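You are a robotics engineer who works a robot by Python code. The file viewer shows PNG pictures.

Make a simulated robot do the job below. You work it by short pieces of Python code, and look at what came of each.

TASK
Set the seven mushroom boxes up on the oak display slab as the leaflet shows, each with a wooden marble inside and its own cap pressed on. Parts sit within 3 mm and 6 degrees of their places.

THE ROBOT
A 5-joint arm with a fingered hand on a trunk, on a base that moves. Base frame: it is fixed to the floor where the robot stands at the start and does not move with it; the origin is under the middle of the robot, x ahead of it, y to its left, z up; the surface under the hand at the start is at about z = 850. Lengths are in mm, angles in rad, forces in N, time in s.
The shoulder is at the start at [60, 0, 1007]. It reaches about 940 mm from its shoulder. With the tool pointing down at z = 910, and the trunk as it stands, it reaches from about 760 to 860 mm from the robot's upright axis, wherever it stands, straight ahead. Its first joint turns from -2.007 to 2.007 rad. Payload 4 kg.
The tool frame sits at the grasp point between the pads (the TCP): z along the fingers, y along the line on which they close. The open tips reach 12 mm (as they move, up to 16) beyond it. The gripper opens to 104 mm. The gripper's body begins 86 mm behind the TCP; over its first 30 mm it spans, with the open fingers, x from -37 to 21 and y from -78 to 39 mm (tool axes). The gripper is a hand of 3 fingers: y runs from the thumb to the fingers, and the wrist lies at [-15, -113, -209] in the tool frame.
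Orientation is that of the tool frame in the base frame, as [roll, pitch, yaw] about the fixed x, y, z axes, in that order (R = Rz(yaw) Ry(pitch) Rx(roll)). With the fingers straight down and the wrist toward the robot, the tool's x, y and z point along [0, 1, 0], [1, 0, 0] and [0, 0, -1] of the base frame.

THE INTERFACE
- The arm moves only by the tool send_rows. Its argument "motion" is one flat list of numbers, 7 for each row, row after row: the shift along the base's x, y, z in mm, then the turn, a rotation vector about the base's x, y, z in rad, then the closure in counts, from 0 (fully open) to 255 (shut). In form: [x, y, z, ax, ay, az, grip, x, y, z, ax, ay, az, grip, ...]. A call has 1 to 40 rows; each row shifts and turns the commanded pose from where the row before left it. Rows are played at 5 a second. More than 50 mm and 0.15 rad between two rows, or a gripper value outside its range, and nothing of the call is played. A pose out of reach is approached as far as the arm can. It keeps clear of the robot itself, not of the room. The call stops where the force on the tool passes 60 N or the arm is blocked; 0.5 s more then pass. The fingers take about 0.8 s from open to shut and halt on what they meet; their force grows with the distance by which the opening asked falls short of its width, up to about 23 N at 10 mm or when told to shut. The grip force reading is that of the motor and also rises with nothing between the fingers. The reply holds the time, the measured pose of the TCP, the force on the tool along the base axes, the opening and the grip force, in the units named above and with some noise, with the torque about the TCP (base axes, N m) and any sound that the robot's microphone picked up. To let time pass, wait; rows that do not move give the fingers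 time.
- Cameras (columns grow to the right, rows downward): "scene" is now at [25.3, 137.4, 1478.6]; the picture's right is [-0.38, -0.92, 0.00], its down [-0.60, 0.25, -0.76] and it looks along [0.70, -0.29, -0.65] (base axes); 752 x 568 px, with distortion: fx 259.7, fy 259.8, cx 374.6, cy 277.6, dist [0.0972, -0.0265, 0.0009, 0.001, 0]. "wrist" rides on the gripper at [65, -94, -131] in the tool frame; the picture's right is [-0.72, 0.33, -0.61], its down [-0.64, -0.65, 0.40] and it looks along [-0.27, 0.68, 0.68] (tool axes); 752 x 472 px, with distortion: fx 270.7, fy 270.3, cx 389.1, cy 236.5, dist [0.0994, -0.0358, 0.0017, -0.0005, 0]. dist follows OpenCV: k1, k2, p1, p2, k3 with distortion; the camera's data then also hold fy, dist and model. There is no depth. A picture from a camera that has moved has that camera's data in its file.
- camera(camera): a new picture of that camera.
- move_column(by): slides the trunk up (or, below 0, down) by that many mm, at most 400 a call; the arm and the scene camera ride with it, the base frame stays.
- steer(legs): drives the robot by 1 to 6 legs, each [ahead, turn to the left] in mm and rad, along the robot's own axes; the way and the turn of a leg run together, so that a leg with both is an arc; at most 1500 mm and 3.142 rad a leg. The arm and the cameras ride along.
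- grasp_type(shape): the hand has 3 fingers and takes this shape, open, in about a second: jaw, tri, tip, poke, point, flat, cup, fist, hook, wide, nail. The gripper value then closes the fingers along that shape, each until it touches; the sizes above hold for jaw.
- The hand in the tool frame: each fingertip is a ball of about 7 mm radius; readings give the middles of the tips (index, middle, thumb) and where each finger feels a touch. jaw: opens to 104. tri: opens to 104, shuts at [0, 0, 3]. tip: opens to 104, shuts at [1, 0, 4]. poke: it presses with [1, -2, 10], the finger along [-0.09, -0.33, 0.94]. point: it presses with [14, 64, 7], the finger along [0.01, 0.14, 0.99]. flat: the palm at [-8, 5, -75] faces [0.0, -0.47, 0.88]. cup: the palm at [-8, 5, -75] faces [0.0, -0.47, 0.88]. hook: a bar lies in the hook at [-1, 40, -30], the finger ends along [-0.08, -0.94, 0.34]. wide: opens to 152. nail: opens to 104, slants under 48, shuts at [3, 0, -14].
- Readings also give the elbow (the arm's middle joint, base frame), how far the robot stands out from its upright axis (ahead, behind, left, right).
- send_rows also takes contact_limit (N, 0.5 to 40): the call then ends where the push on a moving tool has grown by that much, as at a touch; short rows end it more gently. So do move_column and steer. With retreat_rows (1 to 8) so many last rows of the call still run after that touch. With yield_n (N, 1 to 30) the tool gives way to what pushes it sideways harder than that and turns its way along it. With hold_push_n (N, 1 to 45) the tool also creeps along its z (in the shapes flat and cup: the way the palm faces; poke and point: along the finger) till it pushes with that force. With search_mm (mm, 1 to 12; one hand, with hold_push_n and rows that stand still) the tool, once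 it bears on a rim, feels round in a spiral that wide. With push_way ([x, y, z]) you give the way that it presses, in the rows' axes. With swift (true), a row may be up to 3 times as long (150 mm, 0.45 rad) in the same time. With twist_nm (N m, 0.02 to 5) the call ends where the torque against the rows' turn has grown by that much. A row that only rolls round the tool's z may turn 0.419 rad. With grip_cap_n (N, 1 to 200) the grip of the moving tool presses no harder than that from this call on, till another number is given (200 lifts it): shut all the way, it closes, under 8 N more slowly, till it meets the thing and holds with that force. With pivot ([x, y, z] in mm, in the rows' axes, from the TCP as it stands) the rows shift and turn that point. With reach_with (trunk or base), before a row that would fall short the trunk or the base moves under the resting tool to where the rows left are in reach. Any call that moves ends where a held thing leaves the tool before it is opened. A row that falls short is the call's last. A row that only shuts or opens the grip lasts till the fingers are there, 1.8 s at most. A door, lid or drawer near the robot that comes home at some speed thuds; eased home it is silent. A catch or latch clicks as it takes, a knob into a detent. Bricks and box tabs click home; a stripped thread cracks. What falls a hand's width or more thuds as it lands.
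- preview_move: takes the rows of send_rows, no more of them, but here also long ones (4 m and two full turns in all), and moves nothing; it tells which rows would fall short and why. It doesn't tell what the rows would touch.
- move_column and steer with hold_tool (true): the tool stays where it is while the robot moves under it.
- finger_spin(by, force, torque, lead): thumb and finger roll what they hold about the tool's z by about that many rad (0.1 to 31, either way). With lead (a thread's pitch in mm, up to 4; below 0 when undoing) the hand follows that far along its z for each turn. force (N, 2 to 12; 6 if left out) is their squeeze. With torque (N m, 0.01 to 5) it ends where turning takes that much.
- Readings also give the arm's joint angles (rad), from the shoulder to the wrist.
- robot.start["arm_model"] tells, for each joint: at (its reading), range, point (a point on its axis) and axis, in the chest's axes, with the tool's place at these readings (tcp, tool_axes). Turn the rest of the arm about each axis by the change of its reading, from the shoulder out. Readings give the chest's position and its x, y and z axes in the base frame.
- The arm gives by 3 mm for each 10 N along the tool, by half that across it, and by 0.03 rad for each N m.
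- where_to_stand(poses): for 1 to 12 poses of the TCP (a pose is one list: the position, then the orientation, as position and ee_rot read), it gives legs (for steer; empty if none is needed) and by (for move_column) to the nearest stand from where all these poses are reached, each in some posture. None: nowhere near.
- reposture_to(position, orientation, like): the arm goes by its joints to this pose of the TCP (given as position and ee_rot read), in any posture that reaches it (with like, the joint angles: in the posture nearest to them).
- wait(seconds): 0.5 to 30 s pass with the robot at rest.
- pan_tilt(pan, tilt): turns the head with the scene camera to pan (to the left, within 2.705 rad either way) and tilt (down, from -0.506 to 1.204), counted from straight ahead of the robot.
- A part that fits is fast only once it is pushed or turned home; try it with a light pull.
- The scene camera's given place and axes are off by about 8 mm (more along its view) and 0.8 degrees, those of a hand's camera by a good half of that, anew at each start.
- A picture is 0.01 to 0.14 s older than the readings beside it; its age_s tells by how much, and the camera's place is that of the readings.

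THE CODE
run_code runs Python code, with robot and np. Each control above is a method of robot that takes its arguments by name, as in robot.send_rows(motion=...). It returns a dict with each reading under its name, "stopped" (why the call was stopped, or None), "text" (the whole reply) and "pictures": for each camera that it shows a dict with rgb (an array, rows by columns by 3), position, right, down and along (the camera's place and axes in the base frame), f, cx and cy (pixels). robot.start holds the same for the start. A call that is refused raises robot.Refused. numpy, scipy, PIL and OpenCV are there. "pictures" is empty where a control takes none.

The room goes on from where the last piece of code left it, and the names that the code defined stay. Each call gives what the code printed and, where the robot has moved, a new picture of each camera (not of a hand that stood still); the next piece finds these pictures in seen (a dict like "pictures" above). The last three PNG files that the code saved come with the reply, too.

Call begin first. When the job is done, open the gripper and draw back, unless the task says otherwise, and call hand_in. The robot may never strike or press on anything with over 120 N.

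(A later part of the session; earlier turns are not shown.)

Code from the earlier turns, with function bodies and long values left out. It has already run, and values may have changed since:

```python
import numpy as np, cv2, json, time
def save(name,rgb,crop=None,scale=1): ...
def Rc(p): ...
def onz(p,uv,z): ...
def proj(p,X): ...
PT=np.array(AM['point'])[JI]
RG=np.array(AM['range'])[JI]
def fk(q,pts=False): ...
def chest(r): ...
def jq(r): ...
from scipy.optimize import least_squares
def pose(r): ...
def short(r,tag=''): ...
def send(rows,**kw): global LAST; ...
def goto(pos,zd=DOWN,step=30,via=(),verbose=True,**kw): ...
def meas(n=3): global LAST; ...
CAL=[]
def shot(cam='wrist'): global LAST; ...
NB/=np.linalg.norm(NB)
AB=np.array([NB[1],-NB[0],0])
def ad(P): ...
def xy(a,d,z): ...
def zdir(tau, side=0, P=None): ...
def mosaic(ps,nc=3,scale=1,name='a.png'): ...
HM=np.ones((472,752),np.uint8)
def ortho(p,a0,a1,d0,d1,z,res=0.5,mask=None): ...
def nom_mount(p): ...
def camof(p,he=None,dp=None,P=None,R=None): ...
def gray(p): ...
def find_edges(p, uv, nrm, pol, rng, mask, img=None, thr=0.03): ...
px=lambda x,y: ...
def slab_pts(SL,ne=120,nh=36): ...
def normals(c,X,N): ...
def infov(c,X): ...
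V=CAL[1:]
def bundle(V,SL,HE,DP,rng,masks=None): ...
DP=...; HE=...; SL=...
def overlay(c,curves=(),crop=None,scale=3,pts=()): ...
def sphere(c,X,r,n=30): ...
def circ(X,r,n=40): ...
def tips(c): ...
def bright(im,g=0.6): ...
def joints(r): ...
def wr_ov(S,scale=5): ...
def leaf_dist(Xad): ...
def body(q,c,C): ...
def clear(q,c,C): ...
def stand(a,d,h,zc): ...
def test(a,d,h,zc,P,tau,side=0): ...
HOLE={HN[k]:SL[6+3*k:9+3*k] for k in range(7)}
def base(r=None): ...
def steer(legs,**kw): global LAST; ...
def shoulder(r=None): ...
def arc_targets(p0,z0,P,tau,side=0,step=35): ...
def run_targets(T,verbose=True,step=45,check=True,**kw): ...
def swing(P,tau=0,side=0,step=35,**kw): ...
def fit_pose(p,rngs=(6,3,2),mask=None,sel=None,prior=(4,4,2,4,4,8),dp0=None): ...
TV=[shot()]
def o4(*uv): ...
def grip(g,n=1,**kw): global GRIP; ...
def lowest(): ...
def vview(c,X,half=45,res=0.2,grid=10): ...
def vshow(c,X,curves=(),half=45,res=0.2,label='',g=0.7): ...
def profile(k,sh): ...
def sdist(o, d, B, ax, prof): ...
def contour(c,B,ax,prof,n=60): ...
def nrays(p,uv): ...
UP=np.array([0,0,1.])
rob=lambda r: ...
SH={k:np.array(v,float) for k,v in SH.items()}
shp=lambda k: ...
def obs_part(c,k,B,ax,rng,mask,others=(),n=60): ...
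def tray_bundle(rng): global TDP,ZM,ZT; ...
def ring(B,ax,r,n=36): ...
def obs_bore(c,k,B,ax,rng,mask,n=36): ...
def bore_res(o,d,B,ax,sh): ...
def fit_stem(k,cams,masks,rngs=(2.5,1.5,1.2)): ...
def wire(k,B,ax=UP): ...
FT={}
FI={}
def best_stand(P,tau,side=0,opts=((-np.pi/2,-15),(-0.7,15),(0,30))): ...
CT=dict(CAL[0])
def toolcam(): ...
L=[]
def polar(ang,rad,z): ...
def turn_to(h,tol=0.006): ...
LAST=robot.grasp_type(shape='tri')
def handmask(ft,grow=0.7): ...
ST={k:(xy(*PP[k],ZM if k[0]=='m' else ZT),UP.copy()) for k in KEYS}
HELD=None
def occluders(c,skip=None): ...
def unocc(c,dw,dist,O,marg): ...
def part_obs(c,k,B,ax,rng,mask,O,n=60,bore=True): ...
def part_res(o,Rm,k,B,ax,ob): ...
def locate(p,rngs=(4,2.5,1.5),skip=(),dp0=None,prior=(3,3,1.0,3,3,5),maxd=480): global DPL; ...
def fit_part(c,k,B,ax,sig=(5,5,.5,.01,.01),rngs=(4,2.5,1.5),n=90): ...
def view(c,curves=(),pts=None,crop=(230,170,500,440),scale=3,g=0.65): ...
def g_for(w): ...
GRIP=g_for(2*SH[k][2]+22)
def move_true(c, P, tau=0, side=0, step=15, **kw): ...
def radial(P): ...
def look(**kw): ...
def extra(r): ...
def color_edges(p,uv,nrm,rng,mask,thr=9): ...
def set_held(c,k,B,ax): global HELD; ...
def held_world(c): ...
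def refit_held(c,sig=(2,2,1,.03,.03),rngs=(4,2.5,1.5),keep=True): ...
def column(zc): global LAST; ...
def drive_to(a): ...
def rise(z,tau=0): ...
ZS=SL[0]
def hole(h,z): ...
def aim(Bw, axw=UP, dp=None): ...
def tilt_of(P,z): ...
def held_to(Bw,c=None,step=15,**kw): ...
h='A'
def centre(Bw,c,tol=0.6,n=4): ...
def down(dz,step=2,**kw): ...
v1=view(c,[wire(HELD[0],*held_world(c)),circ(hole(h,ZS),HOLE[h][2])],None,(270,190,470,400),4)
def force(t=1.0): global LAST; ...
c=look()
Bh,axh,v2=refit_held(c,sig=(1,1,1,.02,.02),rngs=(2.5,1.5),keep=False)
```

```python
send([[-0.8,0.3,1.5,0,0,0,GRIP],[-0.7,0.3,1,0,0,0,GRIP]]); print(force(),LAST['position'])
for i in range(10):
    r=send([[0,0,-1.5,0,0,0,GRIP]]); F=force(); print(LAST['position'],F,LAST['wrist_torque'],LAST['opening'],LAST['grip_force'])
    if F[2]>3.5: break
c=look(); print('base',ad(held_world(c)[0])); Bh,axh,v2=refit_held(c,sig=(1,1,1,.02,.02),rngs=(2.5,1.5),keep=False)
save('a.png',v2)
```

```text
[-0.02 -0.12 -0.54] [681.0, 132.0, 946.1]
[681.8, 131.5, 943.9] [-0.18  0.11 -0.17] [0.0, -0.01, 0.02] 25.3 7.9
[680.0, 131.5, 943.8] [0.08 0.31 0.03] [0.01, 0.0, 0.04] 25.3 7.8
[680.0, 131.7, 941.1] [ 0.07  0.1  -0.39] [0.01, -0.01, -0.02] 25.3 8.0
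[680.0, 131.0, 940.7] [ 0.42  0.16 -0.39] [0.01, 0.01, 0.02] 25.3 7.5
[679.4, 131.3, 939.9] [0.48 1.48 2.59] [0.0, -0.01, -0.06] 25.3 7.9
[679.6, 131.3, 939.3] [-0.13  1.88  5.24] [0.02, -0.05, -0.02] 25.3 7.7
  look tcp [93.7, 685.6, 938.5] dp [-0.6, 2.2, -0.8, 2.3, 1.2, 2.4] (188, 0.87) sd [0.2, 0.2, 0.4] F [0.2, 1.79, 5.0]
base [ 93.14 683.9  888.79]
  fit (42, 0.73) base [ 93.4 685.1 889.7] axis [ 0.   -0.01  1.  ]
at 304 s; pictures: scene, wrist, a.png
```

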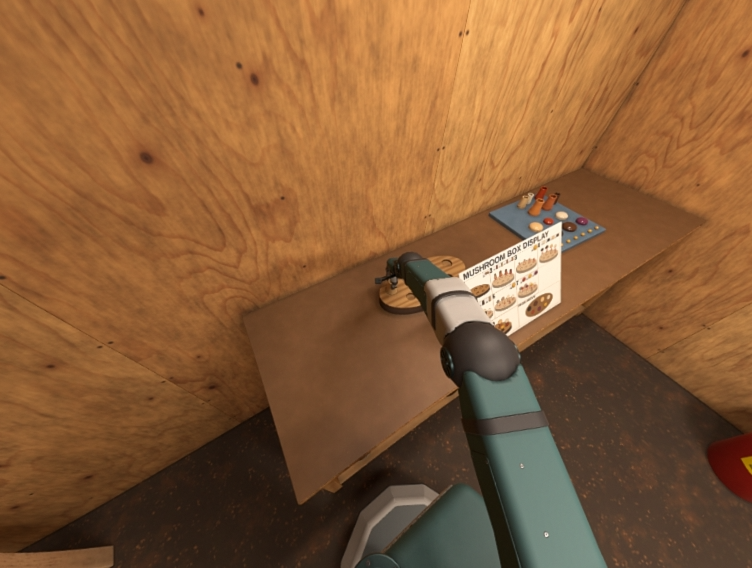

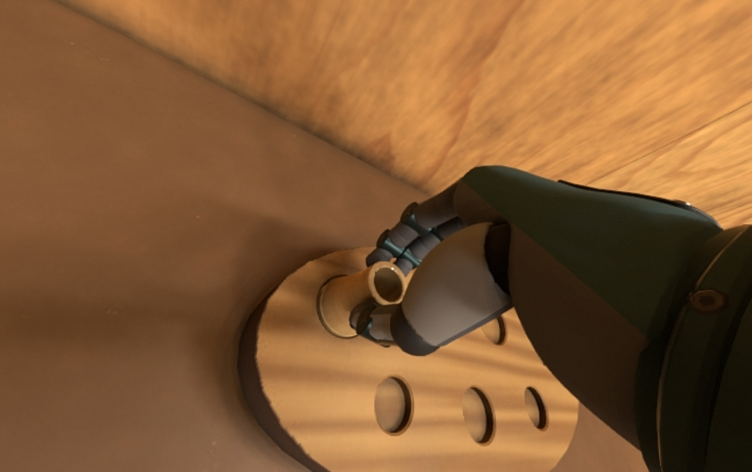

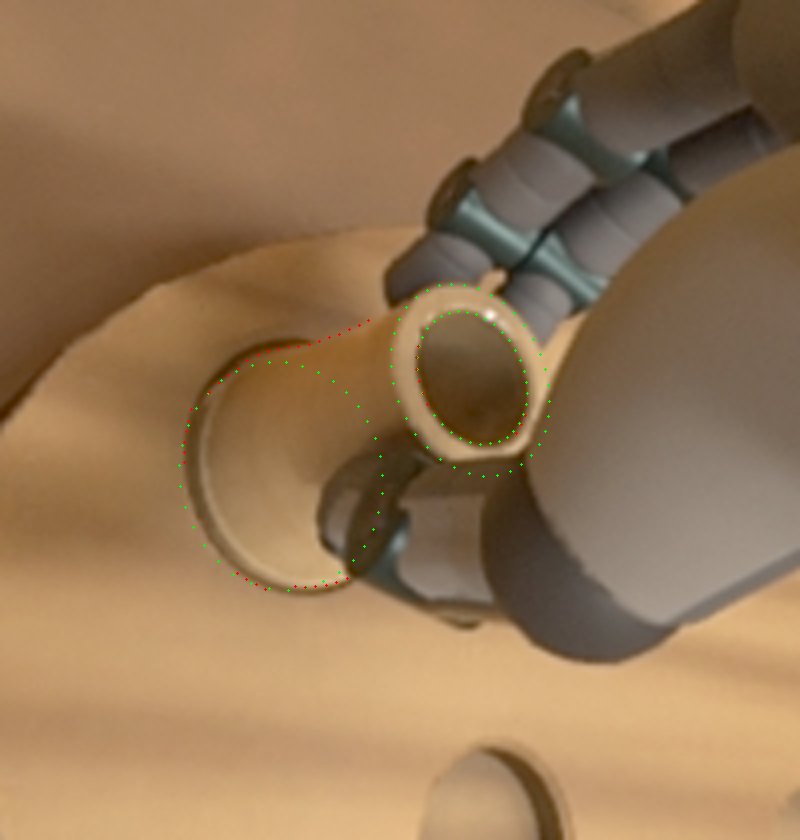

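```python
for dz in (-1.5,-1.5,1.5,1.5,1.5,1.5,1.5,1.5):
    r=send([[0,0,dz,0,0,0,GRIP]]); F=force(); print(dz,LAST['position'],F,LAST['wrist_torque'],LAST['opening'],LAST['grip_force'],extra(r)[2:])
c=look(); print('base',ad(held_world(c)[0])); Bh,axh,v2=refit_held(c,sig=(1,1,1,.02,.02),rngs=(2.5,1.5),keep=False)
save('a.png',v2)
```

```text
-1.5 [679.7, 131.5, 939.0] [-0.69  0.82  6.03] [-0.02, 0.03, 0.0] 25.3 8.2 ["joints allow a turn about the tool's z of: [0.0, 0.0]"]
-1.5 [680.4, 132.6, 936.0] [-0.4   2.06  7.48] [0.02, 0.01, -0.01] 25.3 8.2 ["joints allow a turn about the tool's z of: [0.0, 0.0]"]
1.5 [680.5, 132.8, 936.2] [-0.31  1.12  5.23] [0.01, -0.01, 0.0] 25.3 7.8 ["joints allow a turn about the tool's z of: [0.0, 0.0]"]
1.5 [680.6, 132.9, 936.7] [0.02 0.36 1.74] [0.01, -0.01, -0.03] 24.8 7.8 ["joints allow a turn about the tool's z of: [0.0, 0.0]"]
1.5 [680.3, 133.5, 938.8] [ 0.1   0.11 -0.14] [0.0, 0.0, -0.03] 24.8 8.2 ["joints allow a turn about the tool's z of: [0.0, 0.0]"]
1.5 [678.8, 132.3, 940.0] [-0.01 -0.2  -0.37] [-0.01, 0.02, 0.0] 24.7 7.9 ["joints allow a turn about the tool's z of: [0.0, 0.0]"]
1.5 [680.4, 131.2, 941.4] [-0.05  0.18 -0.22] [0.0, -0.01, 0.02] 24.3 8.0 ["joints allow a turn about the tool's z of: [0.0, 0.0]"]
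1.5 [680.6, 131.2, 943.6] [-0.28 -0.04 -0.38] [-0.02, -0.04, 0.04] 24.3 7.8 ["joints allow a turn about the tool's z of: [0.0, 0.0]"]
  look tcp [95.0, 685.7, 942.6] dp [-1.1, 1.1, -1.0, 2.2, 1.4, 0.3] (195, 0.88) sd [0.2, 0.2, 0.4] F [-0.08, -0.03, -0.09]
base [ 94.37 684.05 892.93]
  fit (49, 0.92) base [ 92.9 684.5 893.6] axis [ 0.04 -0.01  1.  ]
at 316 s; pictures: scene, wrist, a.png
```

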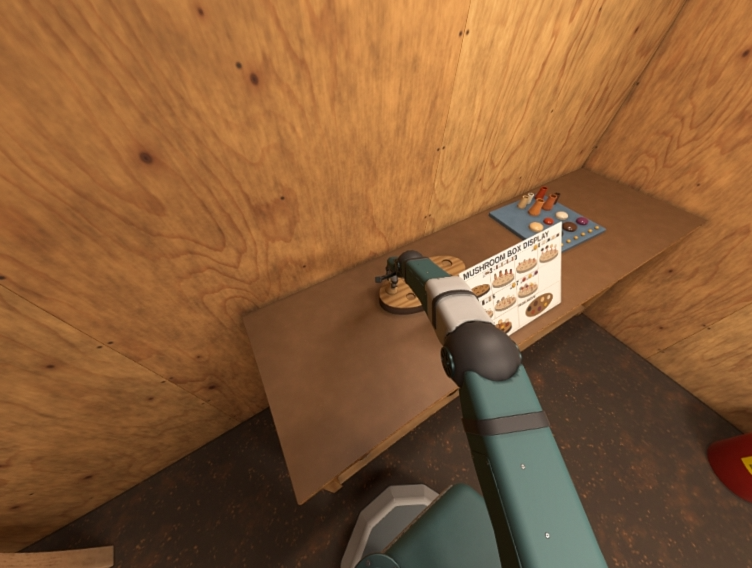

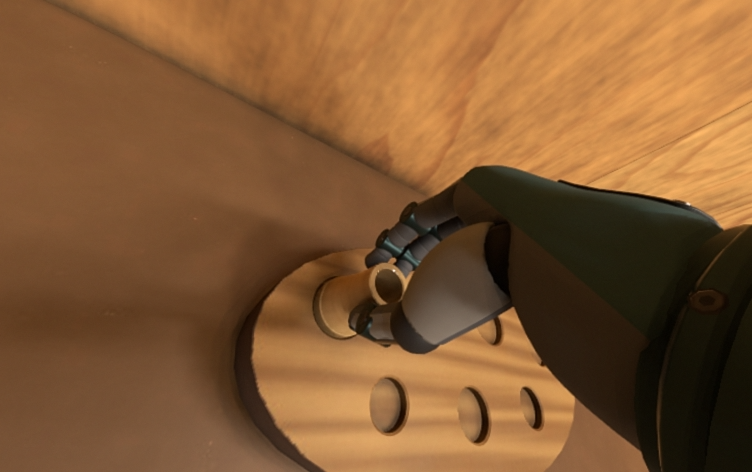

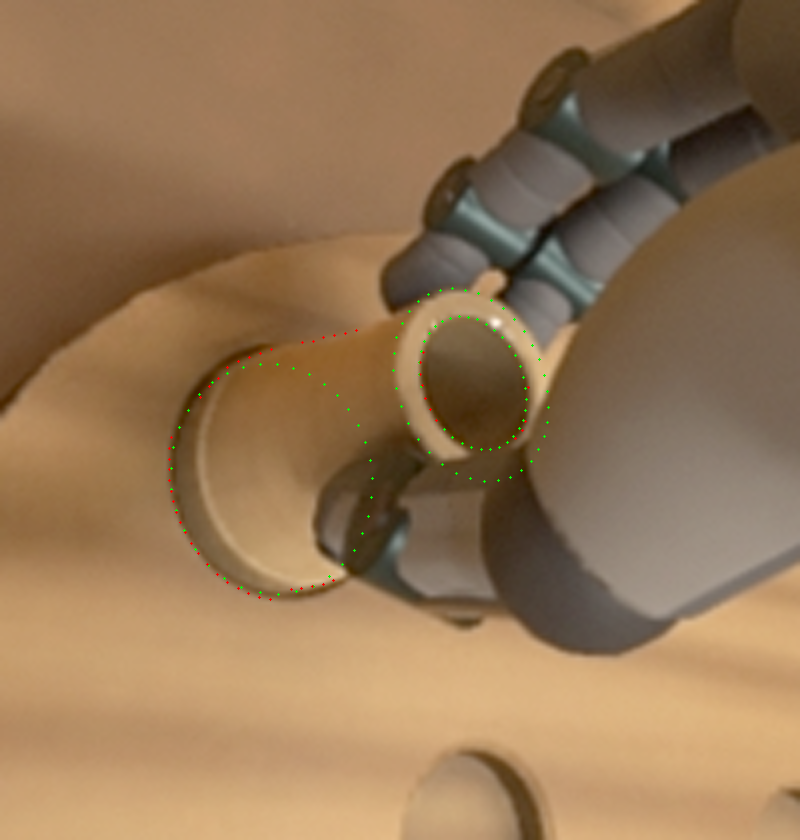

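```python
def step_down(maxd,Fz=2.0,st=1.5):
    for i in range(int(np.ceil(maxd/st))):
        send([[0,0,-st,0,0,0,GRIP]]); F=force(0.6); print('   ',LAST['position'],F,LAST['wrist_torque'],LAST['opening'],[l for l in extra(LAST)[1:] if 'joints allow' not in l and 'touch' not in l])
        if F[2]>Fz: return F
    return F
step_down(10)
k='sA'
grip(g_for(2*SH[k][2]+8),2); grip(g_for(2*SH[k][2]+20),2); short(LAST)
HELD=None; ST[k]=(hole(h,889),UP.copy())
c=look(); Bf,ax,q,pts=fit_part(c,k,*ST[k],sig=(3,3,3,.01,.01)); print(ad(Bf),q); v1=view(c,[wire(k,Bf,ax)],pts,(270,190,470,400),4)
P=c['P']+[0,0,50]; move_true(c,P)
c=look(); Bf,ax,q,pts=fit_part(c,k,*ST[k],sig=(3,3,3,.01,.01)); print(ad(Bf),q); v2=view(c,[wire(k,Bf,ax)],pts,(270,190,470,400),4)
save('a.png',np.hstack([v1,v2]))
```

```text
[679.5, 132.0, 941.6] [-0.17  0.06 -0.58] [-0.02, 0.02, 0.02] 22.3 []
    [679.5, 132.2, 940.4] [-0.05  0.23 -0.15] [-0.04, -0.02, 0.02] 22.3 []
    [680.6, 132.2, 939.6] [0.22 0.19 0.36] [-0.03, 0.06, 0.01] 23.0 []
    [680.6, 133.0, 938.1] [-1.56  1.15  2.15] [0.04, 0.02, -0.01] 23.3 []
 t 322.4 pos [681.5, 131.5, 937.3] rot [3.14, -0.029, 1.474] F [0.13, 0.1, -0.14] open 48.5 gf 0.0   []
  look tcp [94.8, 687.3, 937.1] dp [-0.6, 1.5, -0.2, 2.5, 1.4, 0.6] (187, 0.93) sd [0.2, 0.2, 0.4] F [-0.04, -0.05, 0.4]
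[ 94.15 685.89 889.82] (73, 0.68)
[cl 104] ad[96.6, 687.1, 986.1] t 324.2 pos [681.3, 131.2, 986.1] rot [-3.14, 0.001, 1.515] F [0.6, 0.5, -0.5] open 48.5 gf 0.0   []
  look tcp [95.4, 687.6, 986.3] dp [-0.1, 1.3, 0.4, 2.2, 3.1, 0.9] (276, 0.87) sd [0.3, 0.2, 0.4] F [-0.35, -0.04, 0.16]
[ 93.43 685.15 891.64] (100, 0.55)
at 325 s; pictures: scene, wrist, a.png
```

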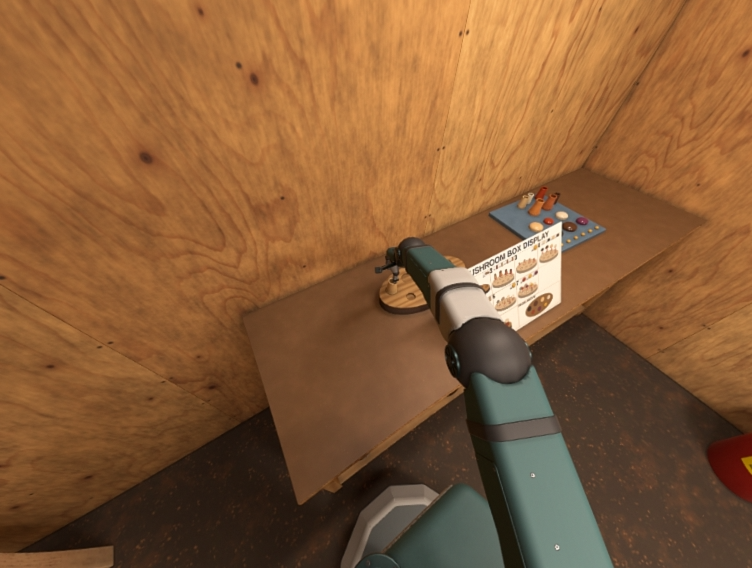

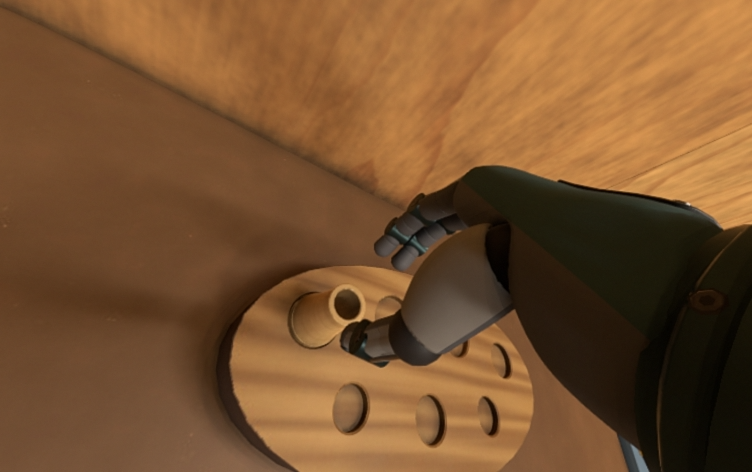

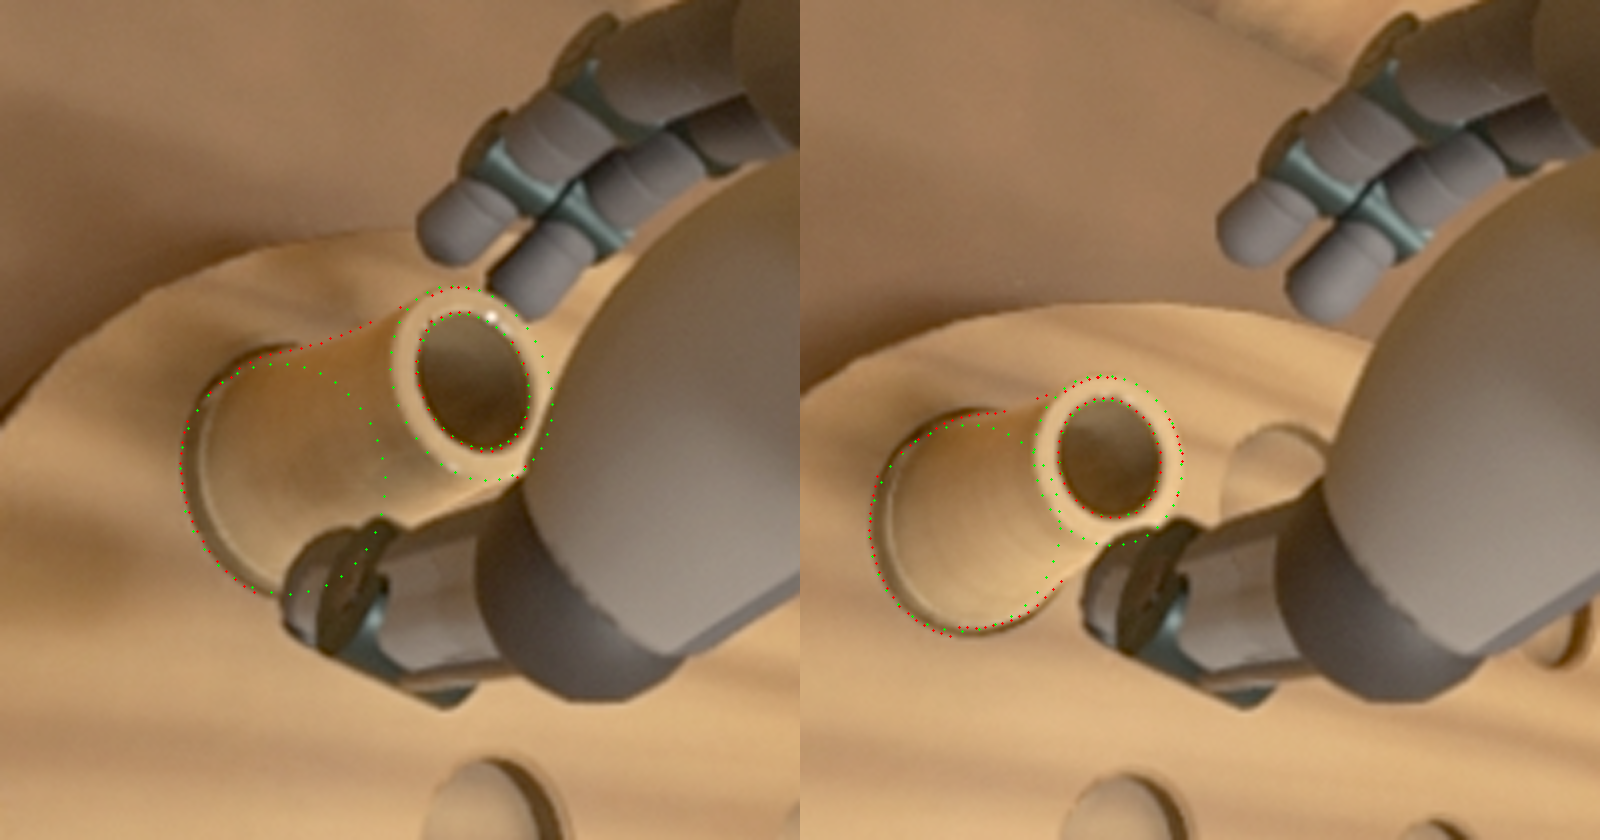

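```python
NV=[c]
for P,tau,side in [((160,660,1010),0,0),((200,680,1030),10,-12),((130,620,1000),0,0),((60,640,1000),-10,0),((180,700,1060),-8,10)]:
    swing(xy(*P),tau,side); NV.append(look())
L=[]
for c in NV:
    im,m=ortho(c,20,440,550,780,894,0.5,c['mask']); L.append(bright(im*m[...,None],0.8))
mosaic(L,2)
save('b.png',bright(NV[3]['rgb']),(220,300,520,472),5)
```

```text
[cl 61] ad[158.4, 659.6, 1007.1] t 325.8 pos [675.3, 63.9, 1007.1] rot [-3.14, 0.0, 1.421] F [-0.4, 0.5, 0.2] open 48.5 gf 0.0   []
  look tcp [158.8, 659.8, 1008.2] dp [1.0, 0.4, -0.8, -1.4, 0.9, -2.8] (285, 0.83) sd [0.3, 0.3, 0.3] F [0.03, -0.05, 0.23]
Traceback (most recent call last):
  File "code42", line 4, in <module>
    swing(xy(*P),tau,side); NV.append(look())
    ~~~~~^^^^^^^^^^^^^^^^^
  File "code20", line 27, in swing
    p0,Ra=pose(LAST); return run_targets(arc_targets(p0,Ra[:,2],P,tau,side,step),**kw)
                             ~~~~~~~~~~~^^^^^^^^^^^^^^^^^^^^^^^^^^^^^^^^^^^^^^^^^^^^^^
  File "code20", line 21, in run_targets
    rw,q=plan(p0,Ra,q,c,C,[(X,z)],step,0.12); rows+=rw; p0=np.array(X,float); Ra=C@fk(q)[1]; mc=min(mc,clear(q,c,C))
         ~~~~^^^^^^^^^^^^^^^^^^^^^^^^^^^^^^^
  File "code7", line 19, in plan
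    if e>1.5: raise RuntimeError(f'unreachable {P} {e} {q}')
              ^^^^^^^^^^^^^^^^^^^^^^^^^^^^^^^^^^^^^^^^^^^^^^
RuntimeError: unreachable [ 694.91   44.24 1021.6 ] 3.6365024829412644 [-1.06  1.41  0.21  0.98 -0.21]
at 326 s; pictures: scene, wrist
```

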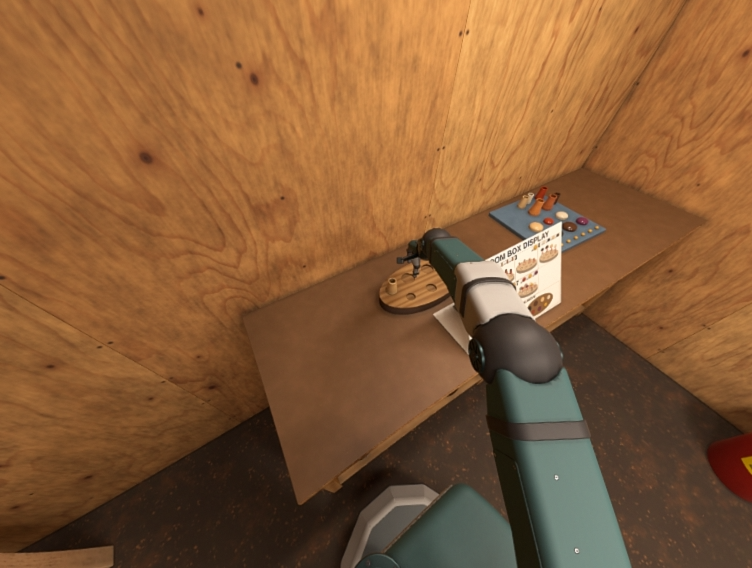

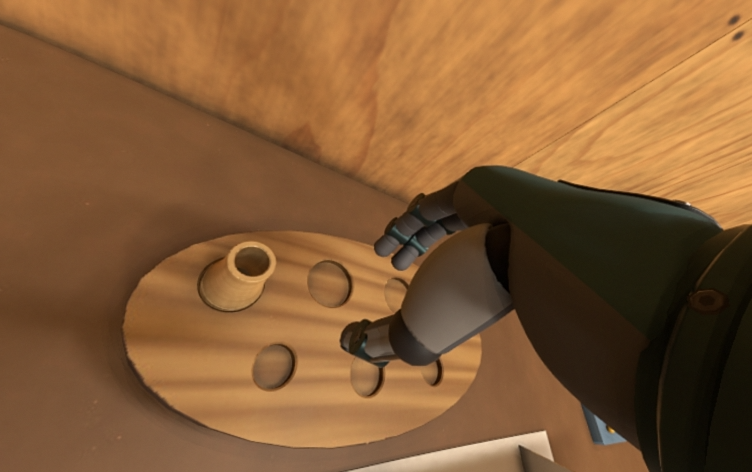

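```python
for P,tau,side in [((200,660,1040),0,-10),((130,620,1000),0,0),((60,640,1000),-10,0),((180,700,1060),-8,10)]:
    swing(xy(*P),tau,side); NV.append(look())
L=[]
for c in NV:
    im,m=ortho(c,20,440,550,780,894,0.5,c['mask']); L.append(bright(im*m[...,None],0.8))
mosaic(L,2)
save('b.png',bright(NV[1]['rgb']),(190,220,490,440),5)
```

```text
[cl 63] ad[200.5, 659.9, 1041.5] t 327.5 pos [689.3, 24.1, 1041.5] rot [-3.098, 0.169, 1.628] F [-0.5, -0.1, -1.1] open 48.5 gf 0.0   []
  look tcp [200.1, 660.6, 1041.2] dp [0.6, 0.6, -0.4, -2.6, -0.5, -0.3] (381, 0.81) sd [0.4, 0.3, 0.2] F [0.08, 0.14, 0.27]
[cl 43] ad[130.8, 618.6, 1000.7] t 329.3 pos [627.6, 76.7, 1000.7] rot [3.137, 0.003, 1.436] F [-0.7, -0.2, -0.6] open 48.5 gf 0.0   []
  look tcp [129.4, 619.9, 1001.3] dp [0.8, 1.7, 0.4, -3.7, 1.3, -4.4] (204, 0.84) sd [0.3, 0.4, 0.4] F [0.23, 0.05, 0.08]
[cl 61] ad[57.6, 639.4, 1000.5] t 330.9 pos [623.6, 152.7, 1000.5] rot [2.966, -0.003, 1.533] F [0.5, 0.3, 0.0] open 48.5 gf 0.1   []
  look tcp [57.2, 640.3, 1000.7] dp [0.7, 0.1, 0.2, -0.5, 2.8, -2.6] (250, 0.85) sd [0.4, 0.3, 0.5] F [-0.33, -0.22, -0.39]
[cl 77] ad[181.7, 704.3, 1058.7] t 332.9 pos [725.2, 56.3, 1058.7] rot [3.059, -0.202, 1.191] F [-0.4, -0.7, -0.8] open 48.5 gf 0.1   []
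  look tcp [182.2, 704.8, 1060.0] dp [1.3, 0.9, 0.4, -1.0, -0.1, -2.5] (230, 0.75) sd [0.5, 0.4, 0.4] F [0.2, 0.05, -0.39]
at 333 s; pictures: scene, wrist, a.png, b.png
```

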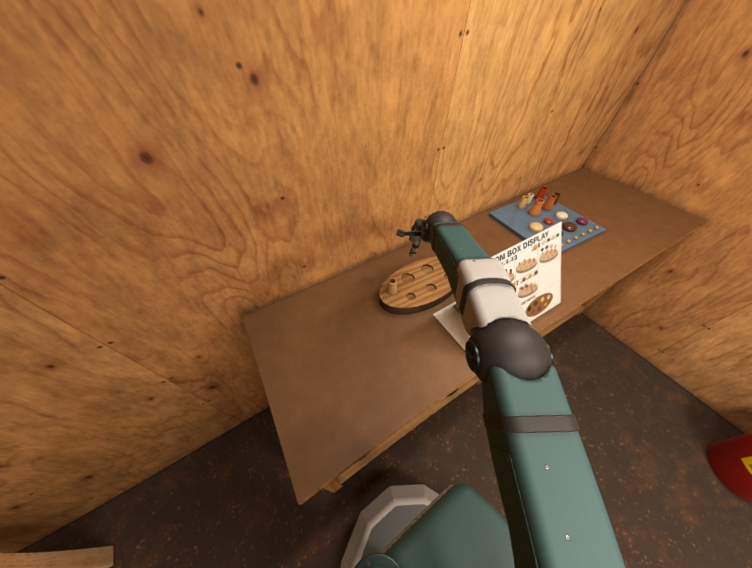

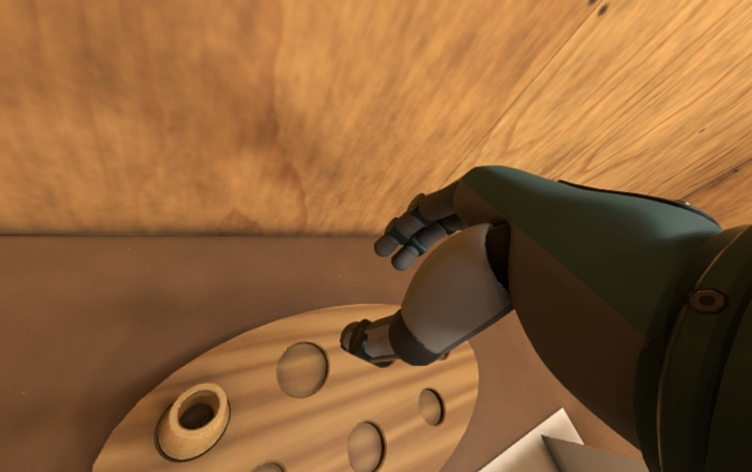

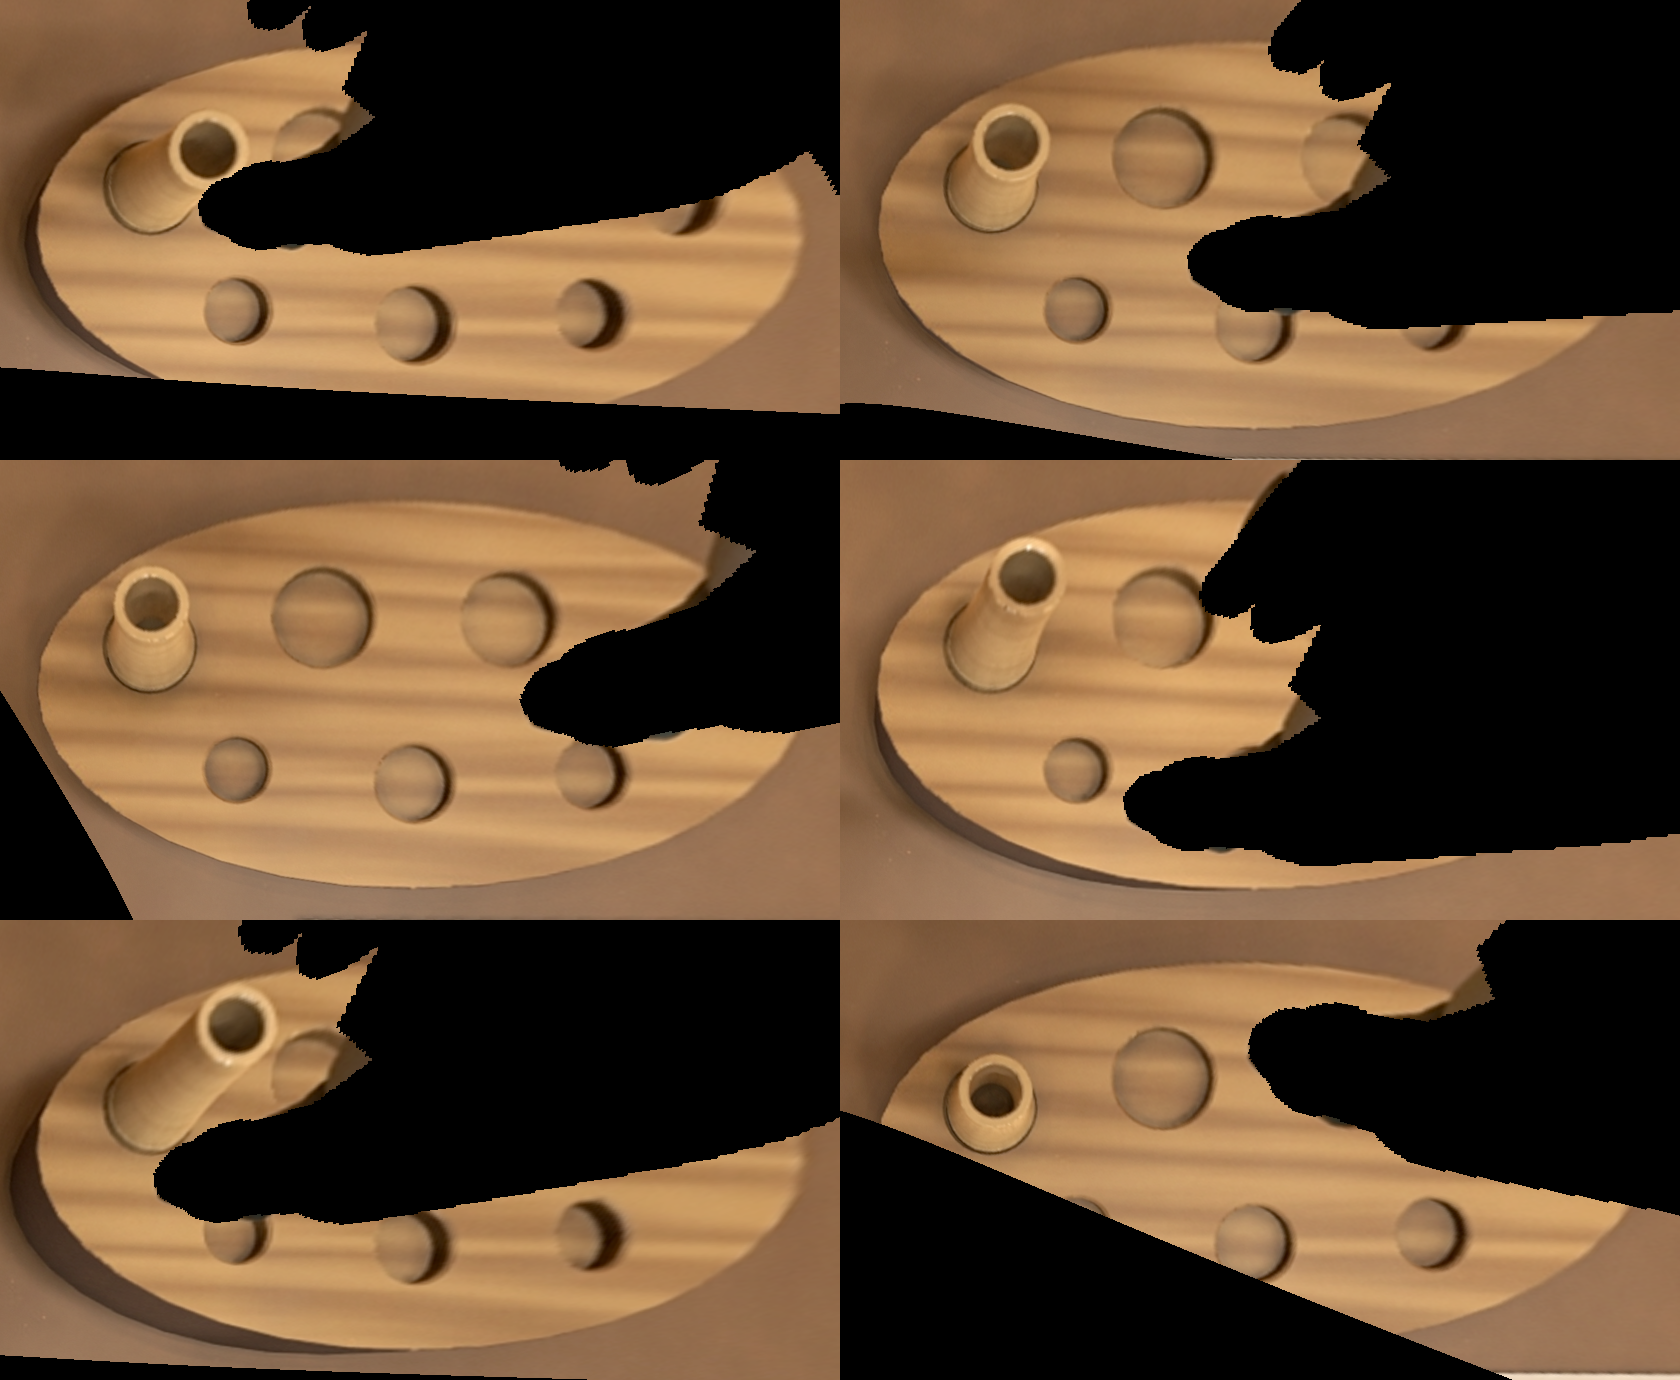

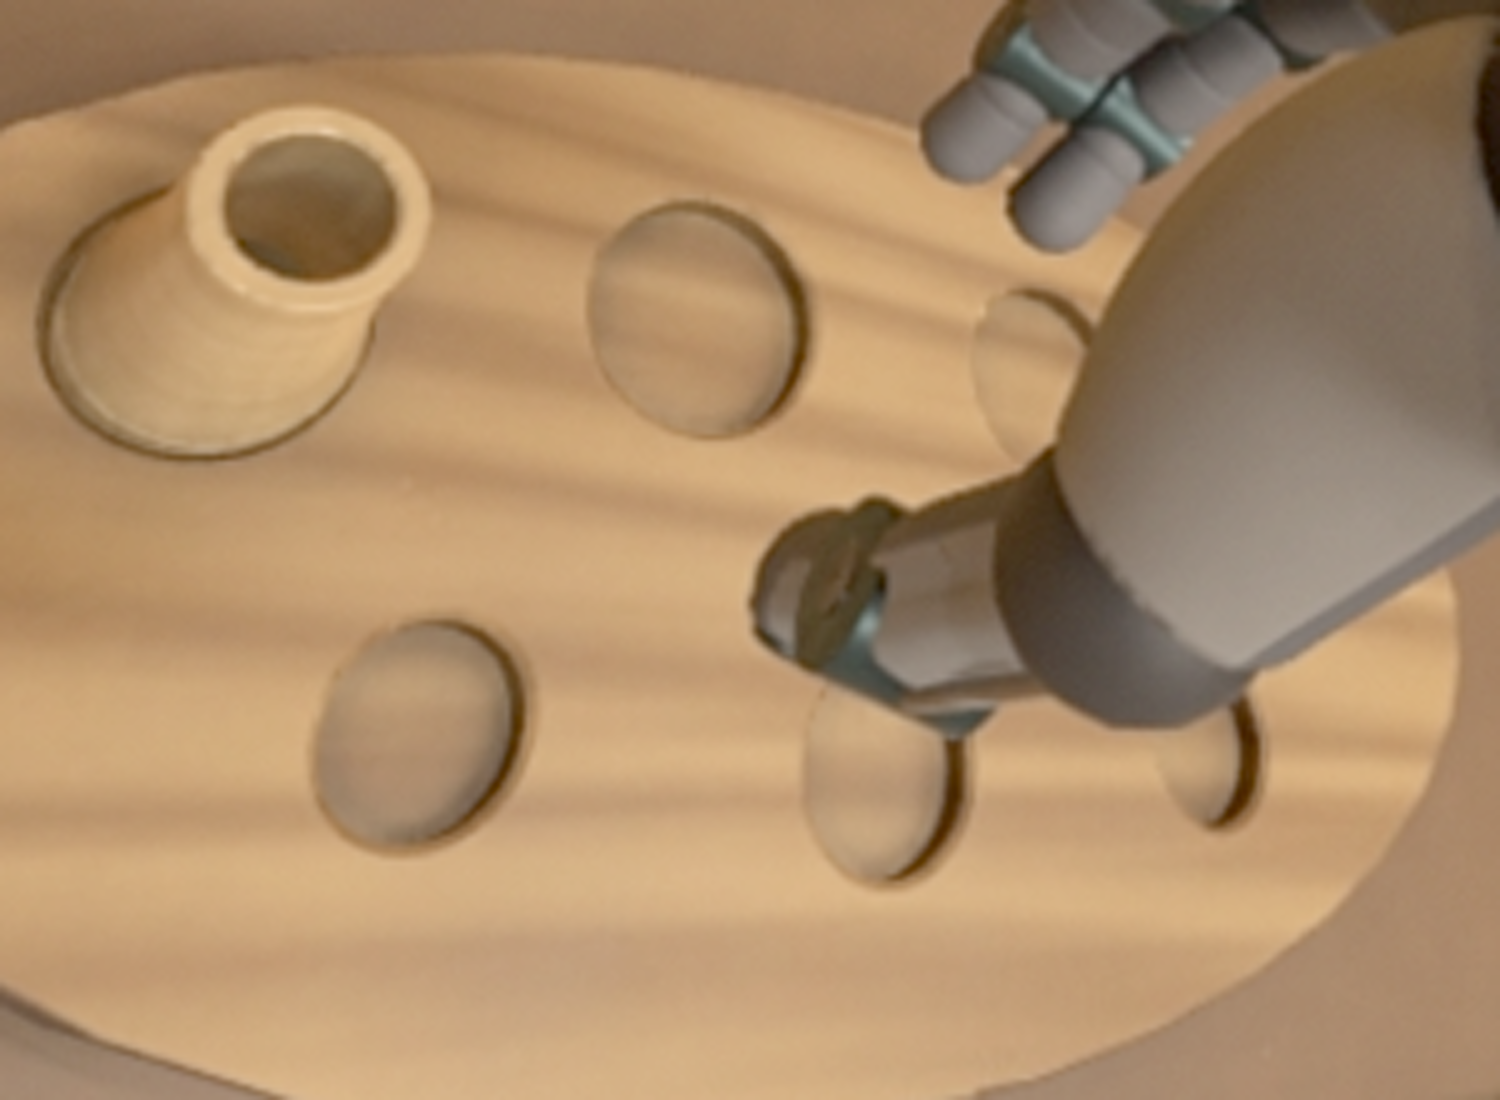

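```python
NPOLY=0
def slab_pts(SL,ne=120,nh=36):
    z=SL[0];zh=SL[27] if len(SL)>27 else z;out=[];nr=[];idx=[];zz=[]
    t=np.linspace(0,2*np.pi,ne,endpoint=False)+0.011;ca,sa=np.cos(SL[5]/1000),np.sin(SL[5]/1000)
    Rm=np.array([[ca,-sa],[sa,ca]]); sc_=1 if not NPOLY else np.cos(np.pi/NPOLY)/np.cos(t%(2*np.pi/NPOLY)-np.pi/NPOLY)
    e=np.c_[SL[3]*np.cos(t)*sc_,SL[4]*np.sin(t)*sc_]@Rm.T+SL[1:3]; n=np.c_[np.cos(t)/SL[3],np.sin(t)/SL[4]]@Rm.T; n/=np.linalg.norm(n,axis=1)[:,None]
    out.append(e);nr.append(-n);idx+= [-1]*ne; zz+=[z]*ne
    t=np.linspace(0,2*np.pi,nh,endpoint=False)
    for k in range(7):
        a,d,r=SL[6+3*k:9+3*k]; n=np.c_[np.cos(t),np.sin(t)]; out.append(np.array([a,d])+r*n); nr.append(n); idx+=[k]*nh; zz+=[zh]*nh
    o=np.vstack(out);n=np.vstack(nr)
    return o[:,:1]*AB+o[:,1:]*NB+np.array(zz)[:,None]*UP, n[:,:1]*AB+n[:,1:]*NB, np.array(idx)
# residual of the outline against the ellipse, by angle
X,N,idx=slab_pts(SL,720,8); so=idx==-1; RES=[]
for c in NV+[camof(p,None,DP[i]) for i,p in enumerate(V)][8:]:
    uv,n=normals(c,X[so],N[so]); e,ok=find_edges(c,uv,n,1,2.5,c.get('mask',HM)); ok&=infov(c,X[so])
    P=onz(c,e,SL[0]); r=-((P-X[so])*N[so]).sum(1); r[~ok]=np.nan; RES.append(r)
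RES=np.array(RES); med=np.nanmedian(RES,0); f_=np.abs(np.fft.rfft(np.nan_to_num(med)))/360
print(np.argsort(-f_)[:10],np.sort(-f_)[:10])
im=np.full((500,1440,3),255,np.uint8)
for j,r in enumerate(RES):
    for i,v in enumerate(r):
        if np.isfinite(v): cv2.circle(im,(2*i,int(250-v*80)),1,(200,150,150) if j>5 else (100,100,255),-1)
for i,v in enumerate(med):
    if np.isfinite(v): cv2.circle(im,(2*i,int(250-v*80)),2,(0,0,0),-1)
save('a.png',im)
```

```text
[ 3  2  1  0  5 36  8  4 10 11] [-1.28 -1.   -0.63 -0.34 -0.27 -0.19 -0.09 -0.08 -0.08 -0.08]
at 333 s; pictures: a.png
```

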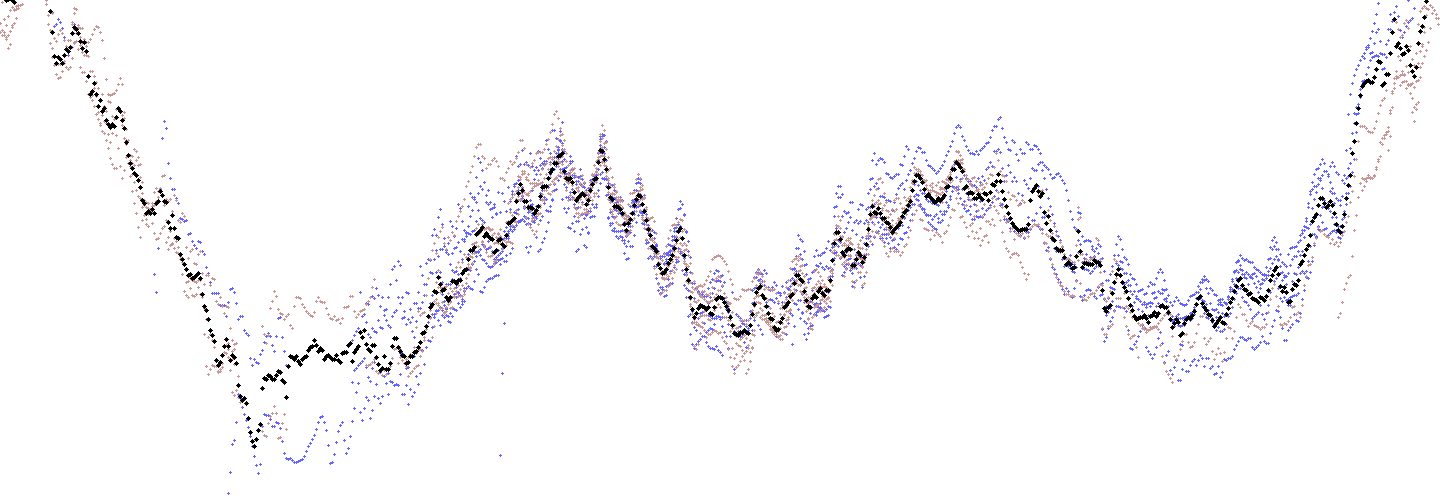

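```python
def slab_pts(SL,ne=120,nh=36):
    z=SL[0];zh=SL[27];out=[];nr=[];idx=[];zz=[]
    tv=np.arange(37)*2*np.pi/36; ca,sa=np.cos(SL[5]/1000),np.sin(SL[5]/1000); Rm=np.array([[ca,-sa],[sa,ca]])
    nv=np.c_[np.cos(tv)/SL[3],np.sin(tv)/SL[4]]; nv/=np.linalg.norm(nv,axis=1)[:,None]
    Vx=(np.c_[SL[3]*np.cos(tv),SL[4]*np.sin(tv)]+nv*np.r_[SL[28:64],SL[28]][:,None])@Rm.T+SL[1:3]
    u=(np.arange(ne)+.5)*36/ne; i=u.astype(int); f=(u-i)[:,None]; e=Vx[i]*(1-f)+Vx[i+1]*f; tg=Vx[i+1]-Vx[i]; n=np.c_[tg[:,1],-tg[:,0]]; n/=np.linalg.norm(n,axis=1)[:,None]
    out.append(e);nr.append(-n);idx+= [-1]*ne; zz+=[z]*ne
    t=np.linspace(0,2*np.pi,nh,endpoint=False)
    for k in range(7):
        a,d,r=SL[6+3*k:9+3*k]; n=np.c_[np.cos(t),np.sin(t)]; out.append(np.array([a,d])+r*n); nr.append(n); idx+=[k]*nh; zz+=[zh]*nh
    o=np.vstack(out);n=np.vstack(nr)
    return o[:,:1]*AB+o[:,1:]*NB+np.array(zz)[:,None]*UP, n[:,:1]*AB+n[:,1:]*NB, np.array(idx)
SL_old=SL.copy(); HE_old=HE.copy()
SL=np.r_[SL[:27],SL[0],np.nan_to_num(med[::20])]
VV=V+NV; nV=len(V); DPP=np.vstack([DP]+[c['dp'] for c in NV])
def bundle2(SL,HE,DPP,rng):
    X,N,idx=slab_pts(SL,180,40); obs=[]
    for i,p in enumerate(VV):
        c=camof(p,HE,DPP[i]); uv,n=normals(c,X,N); e,ok=find_edges(p,uv,n,1,rng,p.get('mask',HM)); ok&=infov(c,X)
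        if i>=nV:
            ok&=idx!=0; dw=X-c['position'];dist=np.linalg.norm(dw,axis=1);dw/=dist[:,None]; ok&=unocc(c,dw,dist+100,[('sA',*ST['sA'])],rng+2)
        if i==0: ok&=~((ad(X)[:,0]>260)&(ad(X)[:,1]<600))
        obs.append((e[ok],n[ok],ok))
    ns=len(SL); S0_=SL.copy()
    def f(x):
        sl=x[:ns];he=x[ns:ns+6];off=x[ns+6:ns+9];dp=x[ns+9:].reshape(-1,6);X,_,_=slab_pts(sl,180,40);res=[]
        for i,p in enumerate(VV):
            e,n,ok=obs[i]; res.append(0.6*rob(((proj(camof(p,he,dp[i]),X[ok])-e)*n).sum(1)/0.4))
        d2=dp.copy(); d2[nV:,:3]-=off
        return np.r_[np.concatenate(res),(d2/np.array([.7,.7,.7,1.5,1.5,1.5])).ravel(),he/np.array([5,5,5,10,10,10]),off/[2,2,.3],(sl[1:6]-S0_[1:6])*10]
    o=least_squares(f,np.r_[SL,HE,np.zeros(3),DPP.ravel()],max_nfev=10)
    x=o.x; sd=np.sqrt(np.diag(np.linalg.pinv(o.jac.T@o.jac)))
    print('n',sum(len(a[0]) for a in obs),'rms',np.sqrt(np.mean(o.fun**2))/.6,'HE',x[ns:ns+6],'+-',sd[ns:ns+6],'off',x[ns+6:ns+9],'z',x[0],x[27],sd[0])
    return x[:ns],x[ns:ns+6],x[ns+9:].reshape(-1,6)
HE2=HE.copy()
for rng in (3,2,1.5): SL,HE2,DPP=bundle2(SL,HE2,DPP,rng)
print(SL[6:27].reshape(7,3)); print(SL_old[6:27].reshape(7,3)); print(DPP)
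```

```text
n 6310 rms 0.6296721719200077 HE [-3.45  1.36 -3.62  7.01  5.86  4.41] +- [0.5  0.62 1.08 1.14 0.86 1.51] off [ 0.31  0.96 -0.09] z 892.6574893531421 891.088525005133 1.020092365024572
n 6366 rms 0.6298960544079557 HE [-3.45  1.48 -3.6   7.18  5.85  4.47] +- [0.5  0.62 1.08 1.14 0.86 1.5 ] off [ 0.3   0.99 -0.1 ] z 892.599858983519 890.9960031045555 1.0197232454012566
n 6387 rms 0.6301835733492487 HE [-3.45  1.48 -3.62  7.19  5.87  4.44] +- [0.5  0.62 1.08 1.13 0.85 1.5 ] off [ 0.29  0.99 -0.1 ] z 892.6122397163876 890.9912760297714 1.0193166767972601
[[ 95.27 686.51  22.61]
 [181.8  701.65  25.59]
 [274.05 700.89  24.12]
 [359.94 683.95  20.72]
 [138.76 625.94  16.51]
 [226.87 619.13  19.53]
 [315.39 623.98  17.63]]
[[ 94.41 685.69  22.61]
 [180.9  700.97  25.72]
 [273.16 700.62  24.28]
 [359.29 683.65  20.83]
 [138.04 625.21  16.69]
 [226.19 618.48  19.76]
 [314.64 623.36  17.9 ]]
[[ 0.08 -0.07 -0.15 -0.8   0.38 -1.1 ]
 [-0.11  0.78  0.7  -0.41 -0.42 -0.65]
 [ 0.24 -0.33 -0.2  -0.76 -0.38 -0.73]
 [ 0.13 -0.72 -0.09 -1.5  -0.23 -0.32]
 [-0.39  0.01  0.4  -0.81  0.31  0.4 ]
 [-0.5   0.48 -0.26  0.26  0.65  0.74]
 [ 0.43  0.35  0.    0.2  -0.65 -0.82]
 [ 0.37 -0.49 -0.04 -0.3  -0.47 -0.79]
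 [-0.04 -0.38 -0.06 -0.19 -0.03 -0.68]
 [ 0.44  0.63  0.63  1.78 -0.39  0.45]
 [ 0.87 -0.23  0.06  0.85 -0.41  0.73]
 [-0.17  0.4   0.16  0.99  0.59 -0.17]
 [-0.38 -0.2   0.25  0.48 -0.18  0.19]
 [-0.07 -1.15 -0.85 -0.99  0.75  0.5 ]
 [-0.26  1.47 -0.21  0.49 -0.21  0.4 ]
 [ 0.35  0.97 -0.72  0.81  0.62  0.75]
 [ 0.11  0.7  -0.6   0.46  1.4   2.33]
 [ 0.56  1.68 -0.08  0.31  0.53 -0.95]
 [ 0.19  0.14  0.07 -0.26 -0.02 -0.13]
 [ 0.84  1.13  0.39  0.68 -0.19 -1.25]]
at 333 s; pictures: none, as the robot has not moved
```

```python
TIPOBS=[]
def tipcam(he): return camof(CT,he,None,np.zeros(3),np.eye(3))
src=[(p['rgb'],np.array(p['m']['fingertips'])) for p in [CAL[2],CAL[6],CAL[9],TV[3],NV[0],NV[1],NV[5]]]+[(FI[sh_][g],ft) for sh_ in ('tri','jaw','tip') for g,o_,ft,_ in FT[sh_] if g<=215]
full=np.ones((472,752),np.uint8); L=[]
c=tipcam(HE2)
for rgb,ft in src:
    q=dict(c); q['rgb']=rgb; q.pop('cf',None); q.pop('g',None); P_=[]
    for j in (0,1):
        if ft[j][2]<-30: continue
        X=sphere(c,ft[j],6.8,32); uv=proj(c,X); u0=proj(c,ft[j]); n=uv-u0; n/=np.linalg.norm(n,axis=1)[:,None]
        dz=(proj(c,ft[j]+[0,-1,5])-u0)[0]; dz/=np.linalg.norm(dz)
        e,ok=color_edges(q,uv,n,2.5,full); ok&=(n@dz>0.05)
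        if ok.sum()>5: TIPOBS.append((ft[j],nrays(c,e[ok]))); P_.append(e[ok])
    if len(L)<8 and (len(L)<7): 
        u=proj(c,ft[0])[0].astype(int); L.append(view(q,[sphere(c,t,7) for t in ft[:2]],np.vstack(P_),(u[0]-20,u[1]-20,u[0]+40,u[1]+40),6))
def tipres(he,r,obs=None):
    c=tipcam(he); Rm=Rc(c); out=[]
    for t,d in (TIPOBS if obs is None else obs):
        dw=d@Rm.T; v=t-c['position']; out.append(np.linalg.norm(v-(dw@v)[:,None]*dw,axis=1)-r)
    return np.concatenate(out)
for he in (HE_old,HE2):
    o=least_squares(lambda x:np.r_[rob(tipres(he+np.r_[x[:3],0,0,0],x[3])/.7),x[:3]/3,(x[3]-7)/.1],[0,0,0,7]); print(o.x,len(o.fun))
    o=least_squares(lambda x:np.r_[rob(tipres(he+np.r_[x[:3],0,0,0],x[3])/.7),x[:3]/1],[0,0,0,7]); print(o.x,len(o.fun))
mosaic(L,4)
```

```text
[-0.71  1.3   3.39  6.94] 892
[-0.44  0.77  2.64  6.86] 891
[ 0.52 -0.85  0.82  6.95] 892
[ 0.47 -0.71  0.79  6.85] 891
at 333 s; pictures: a.png
```

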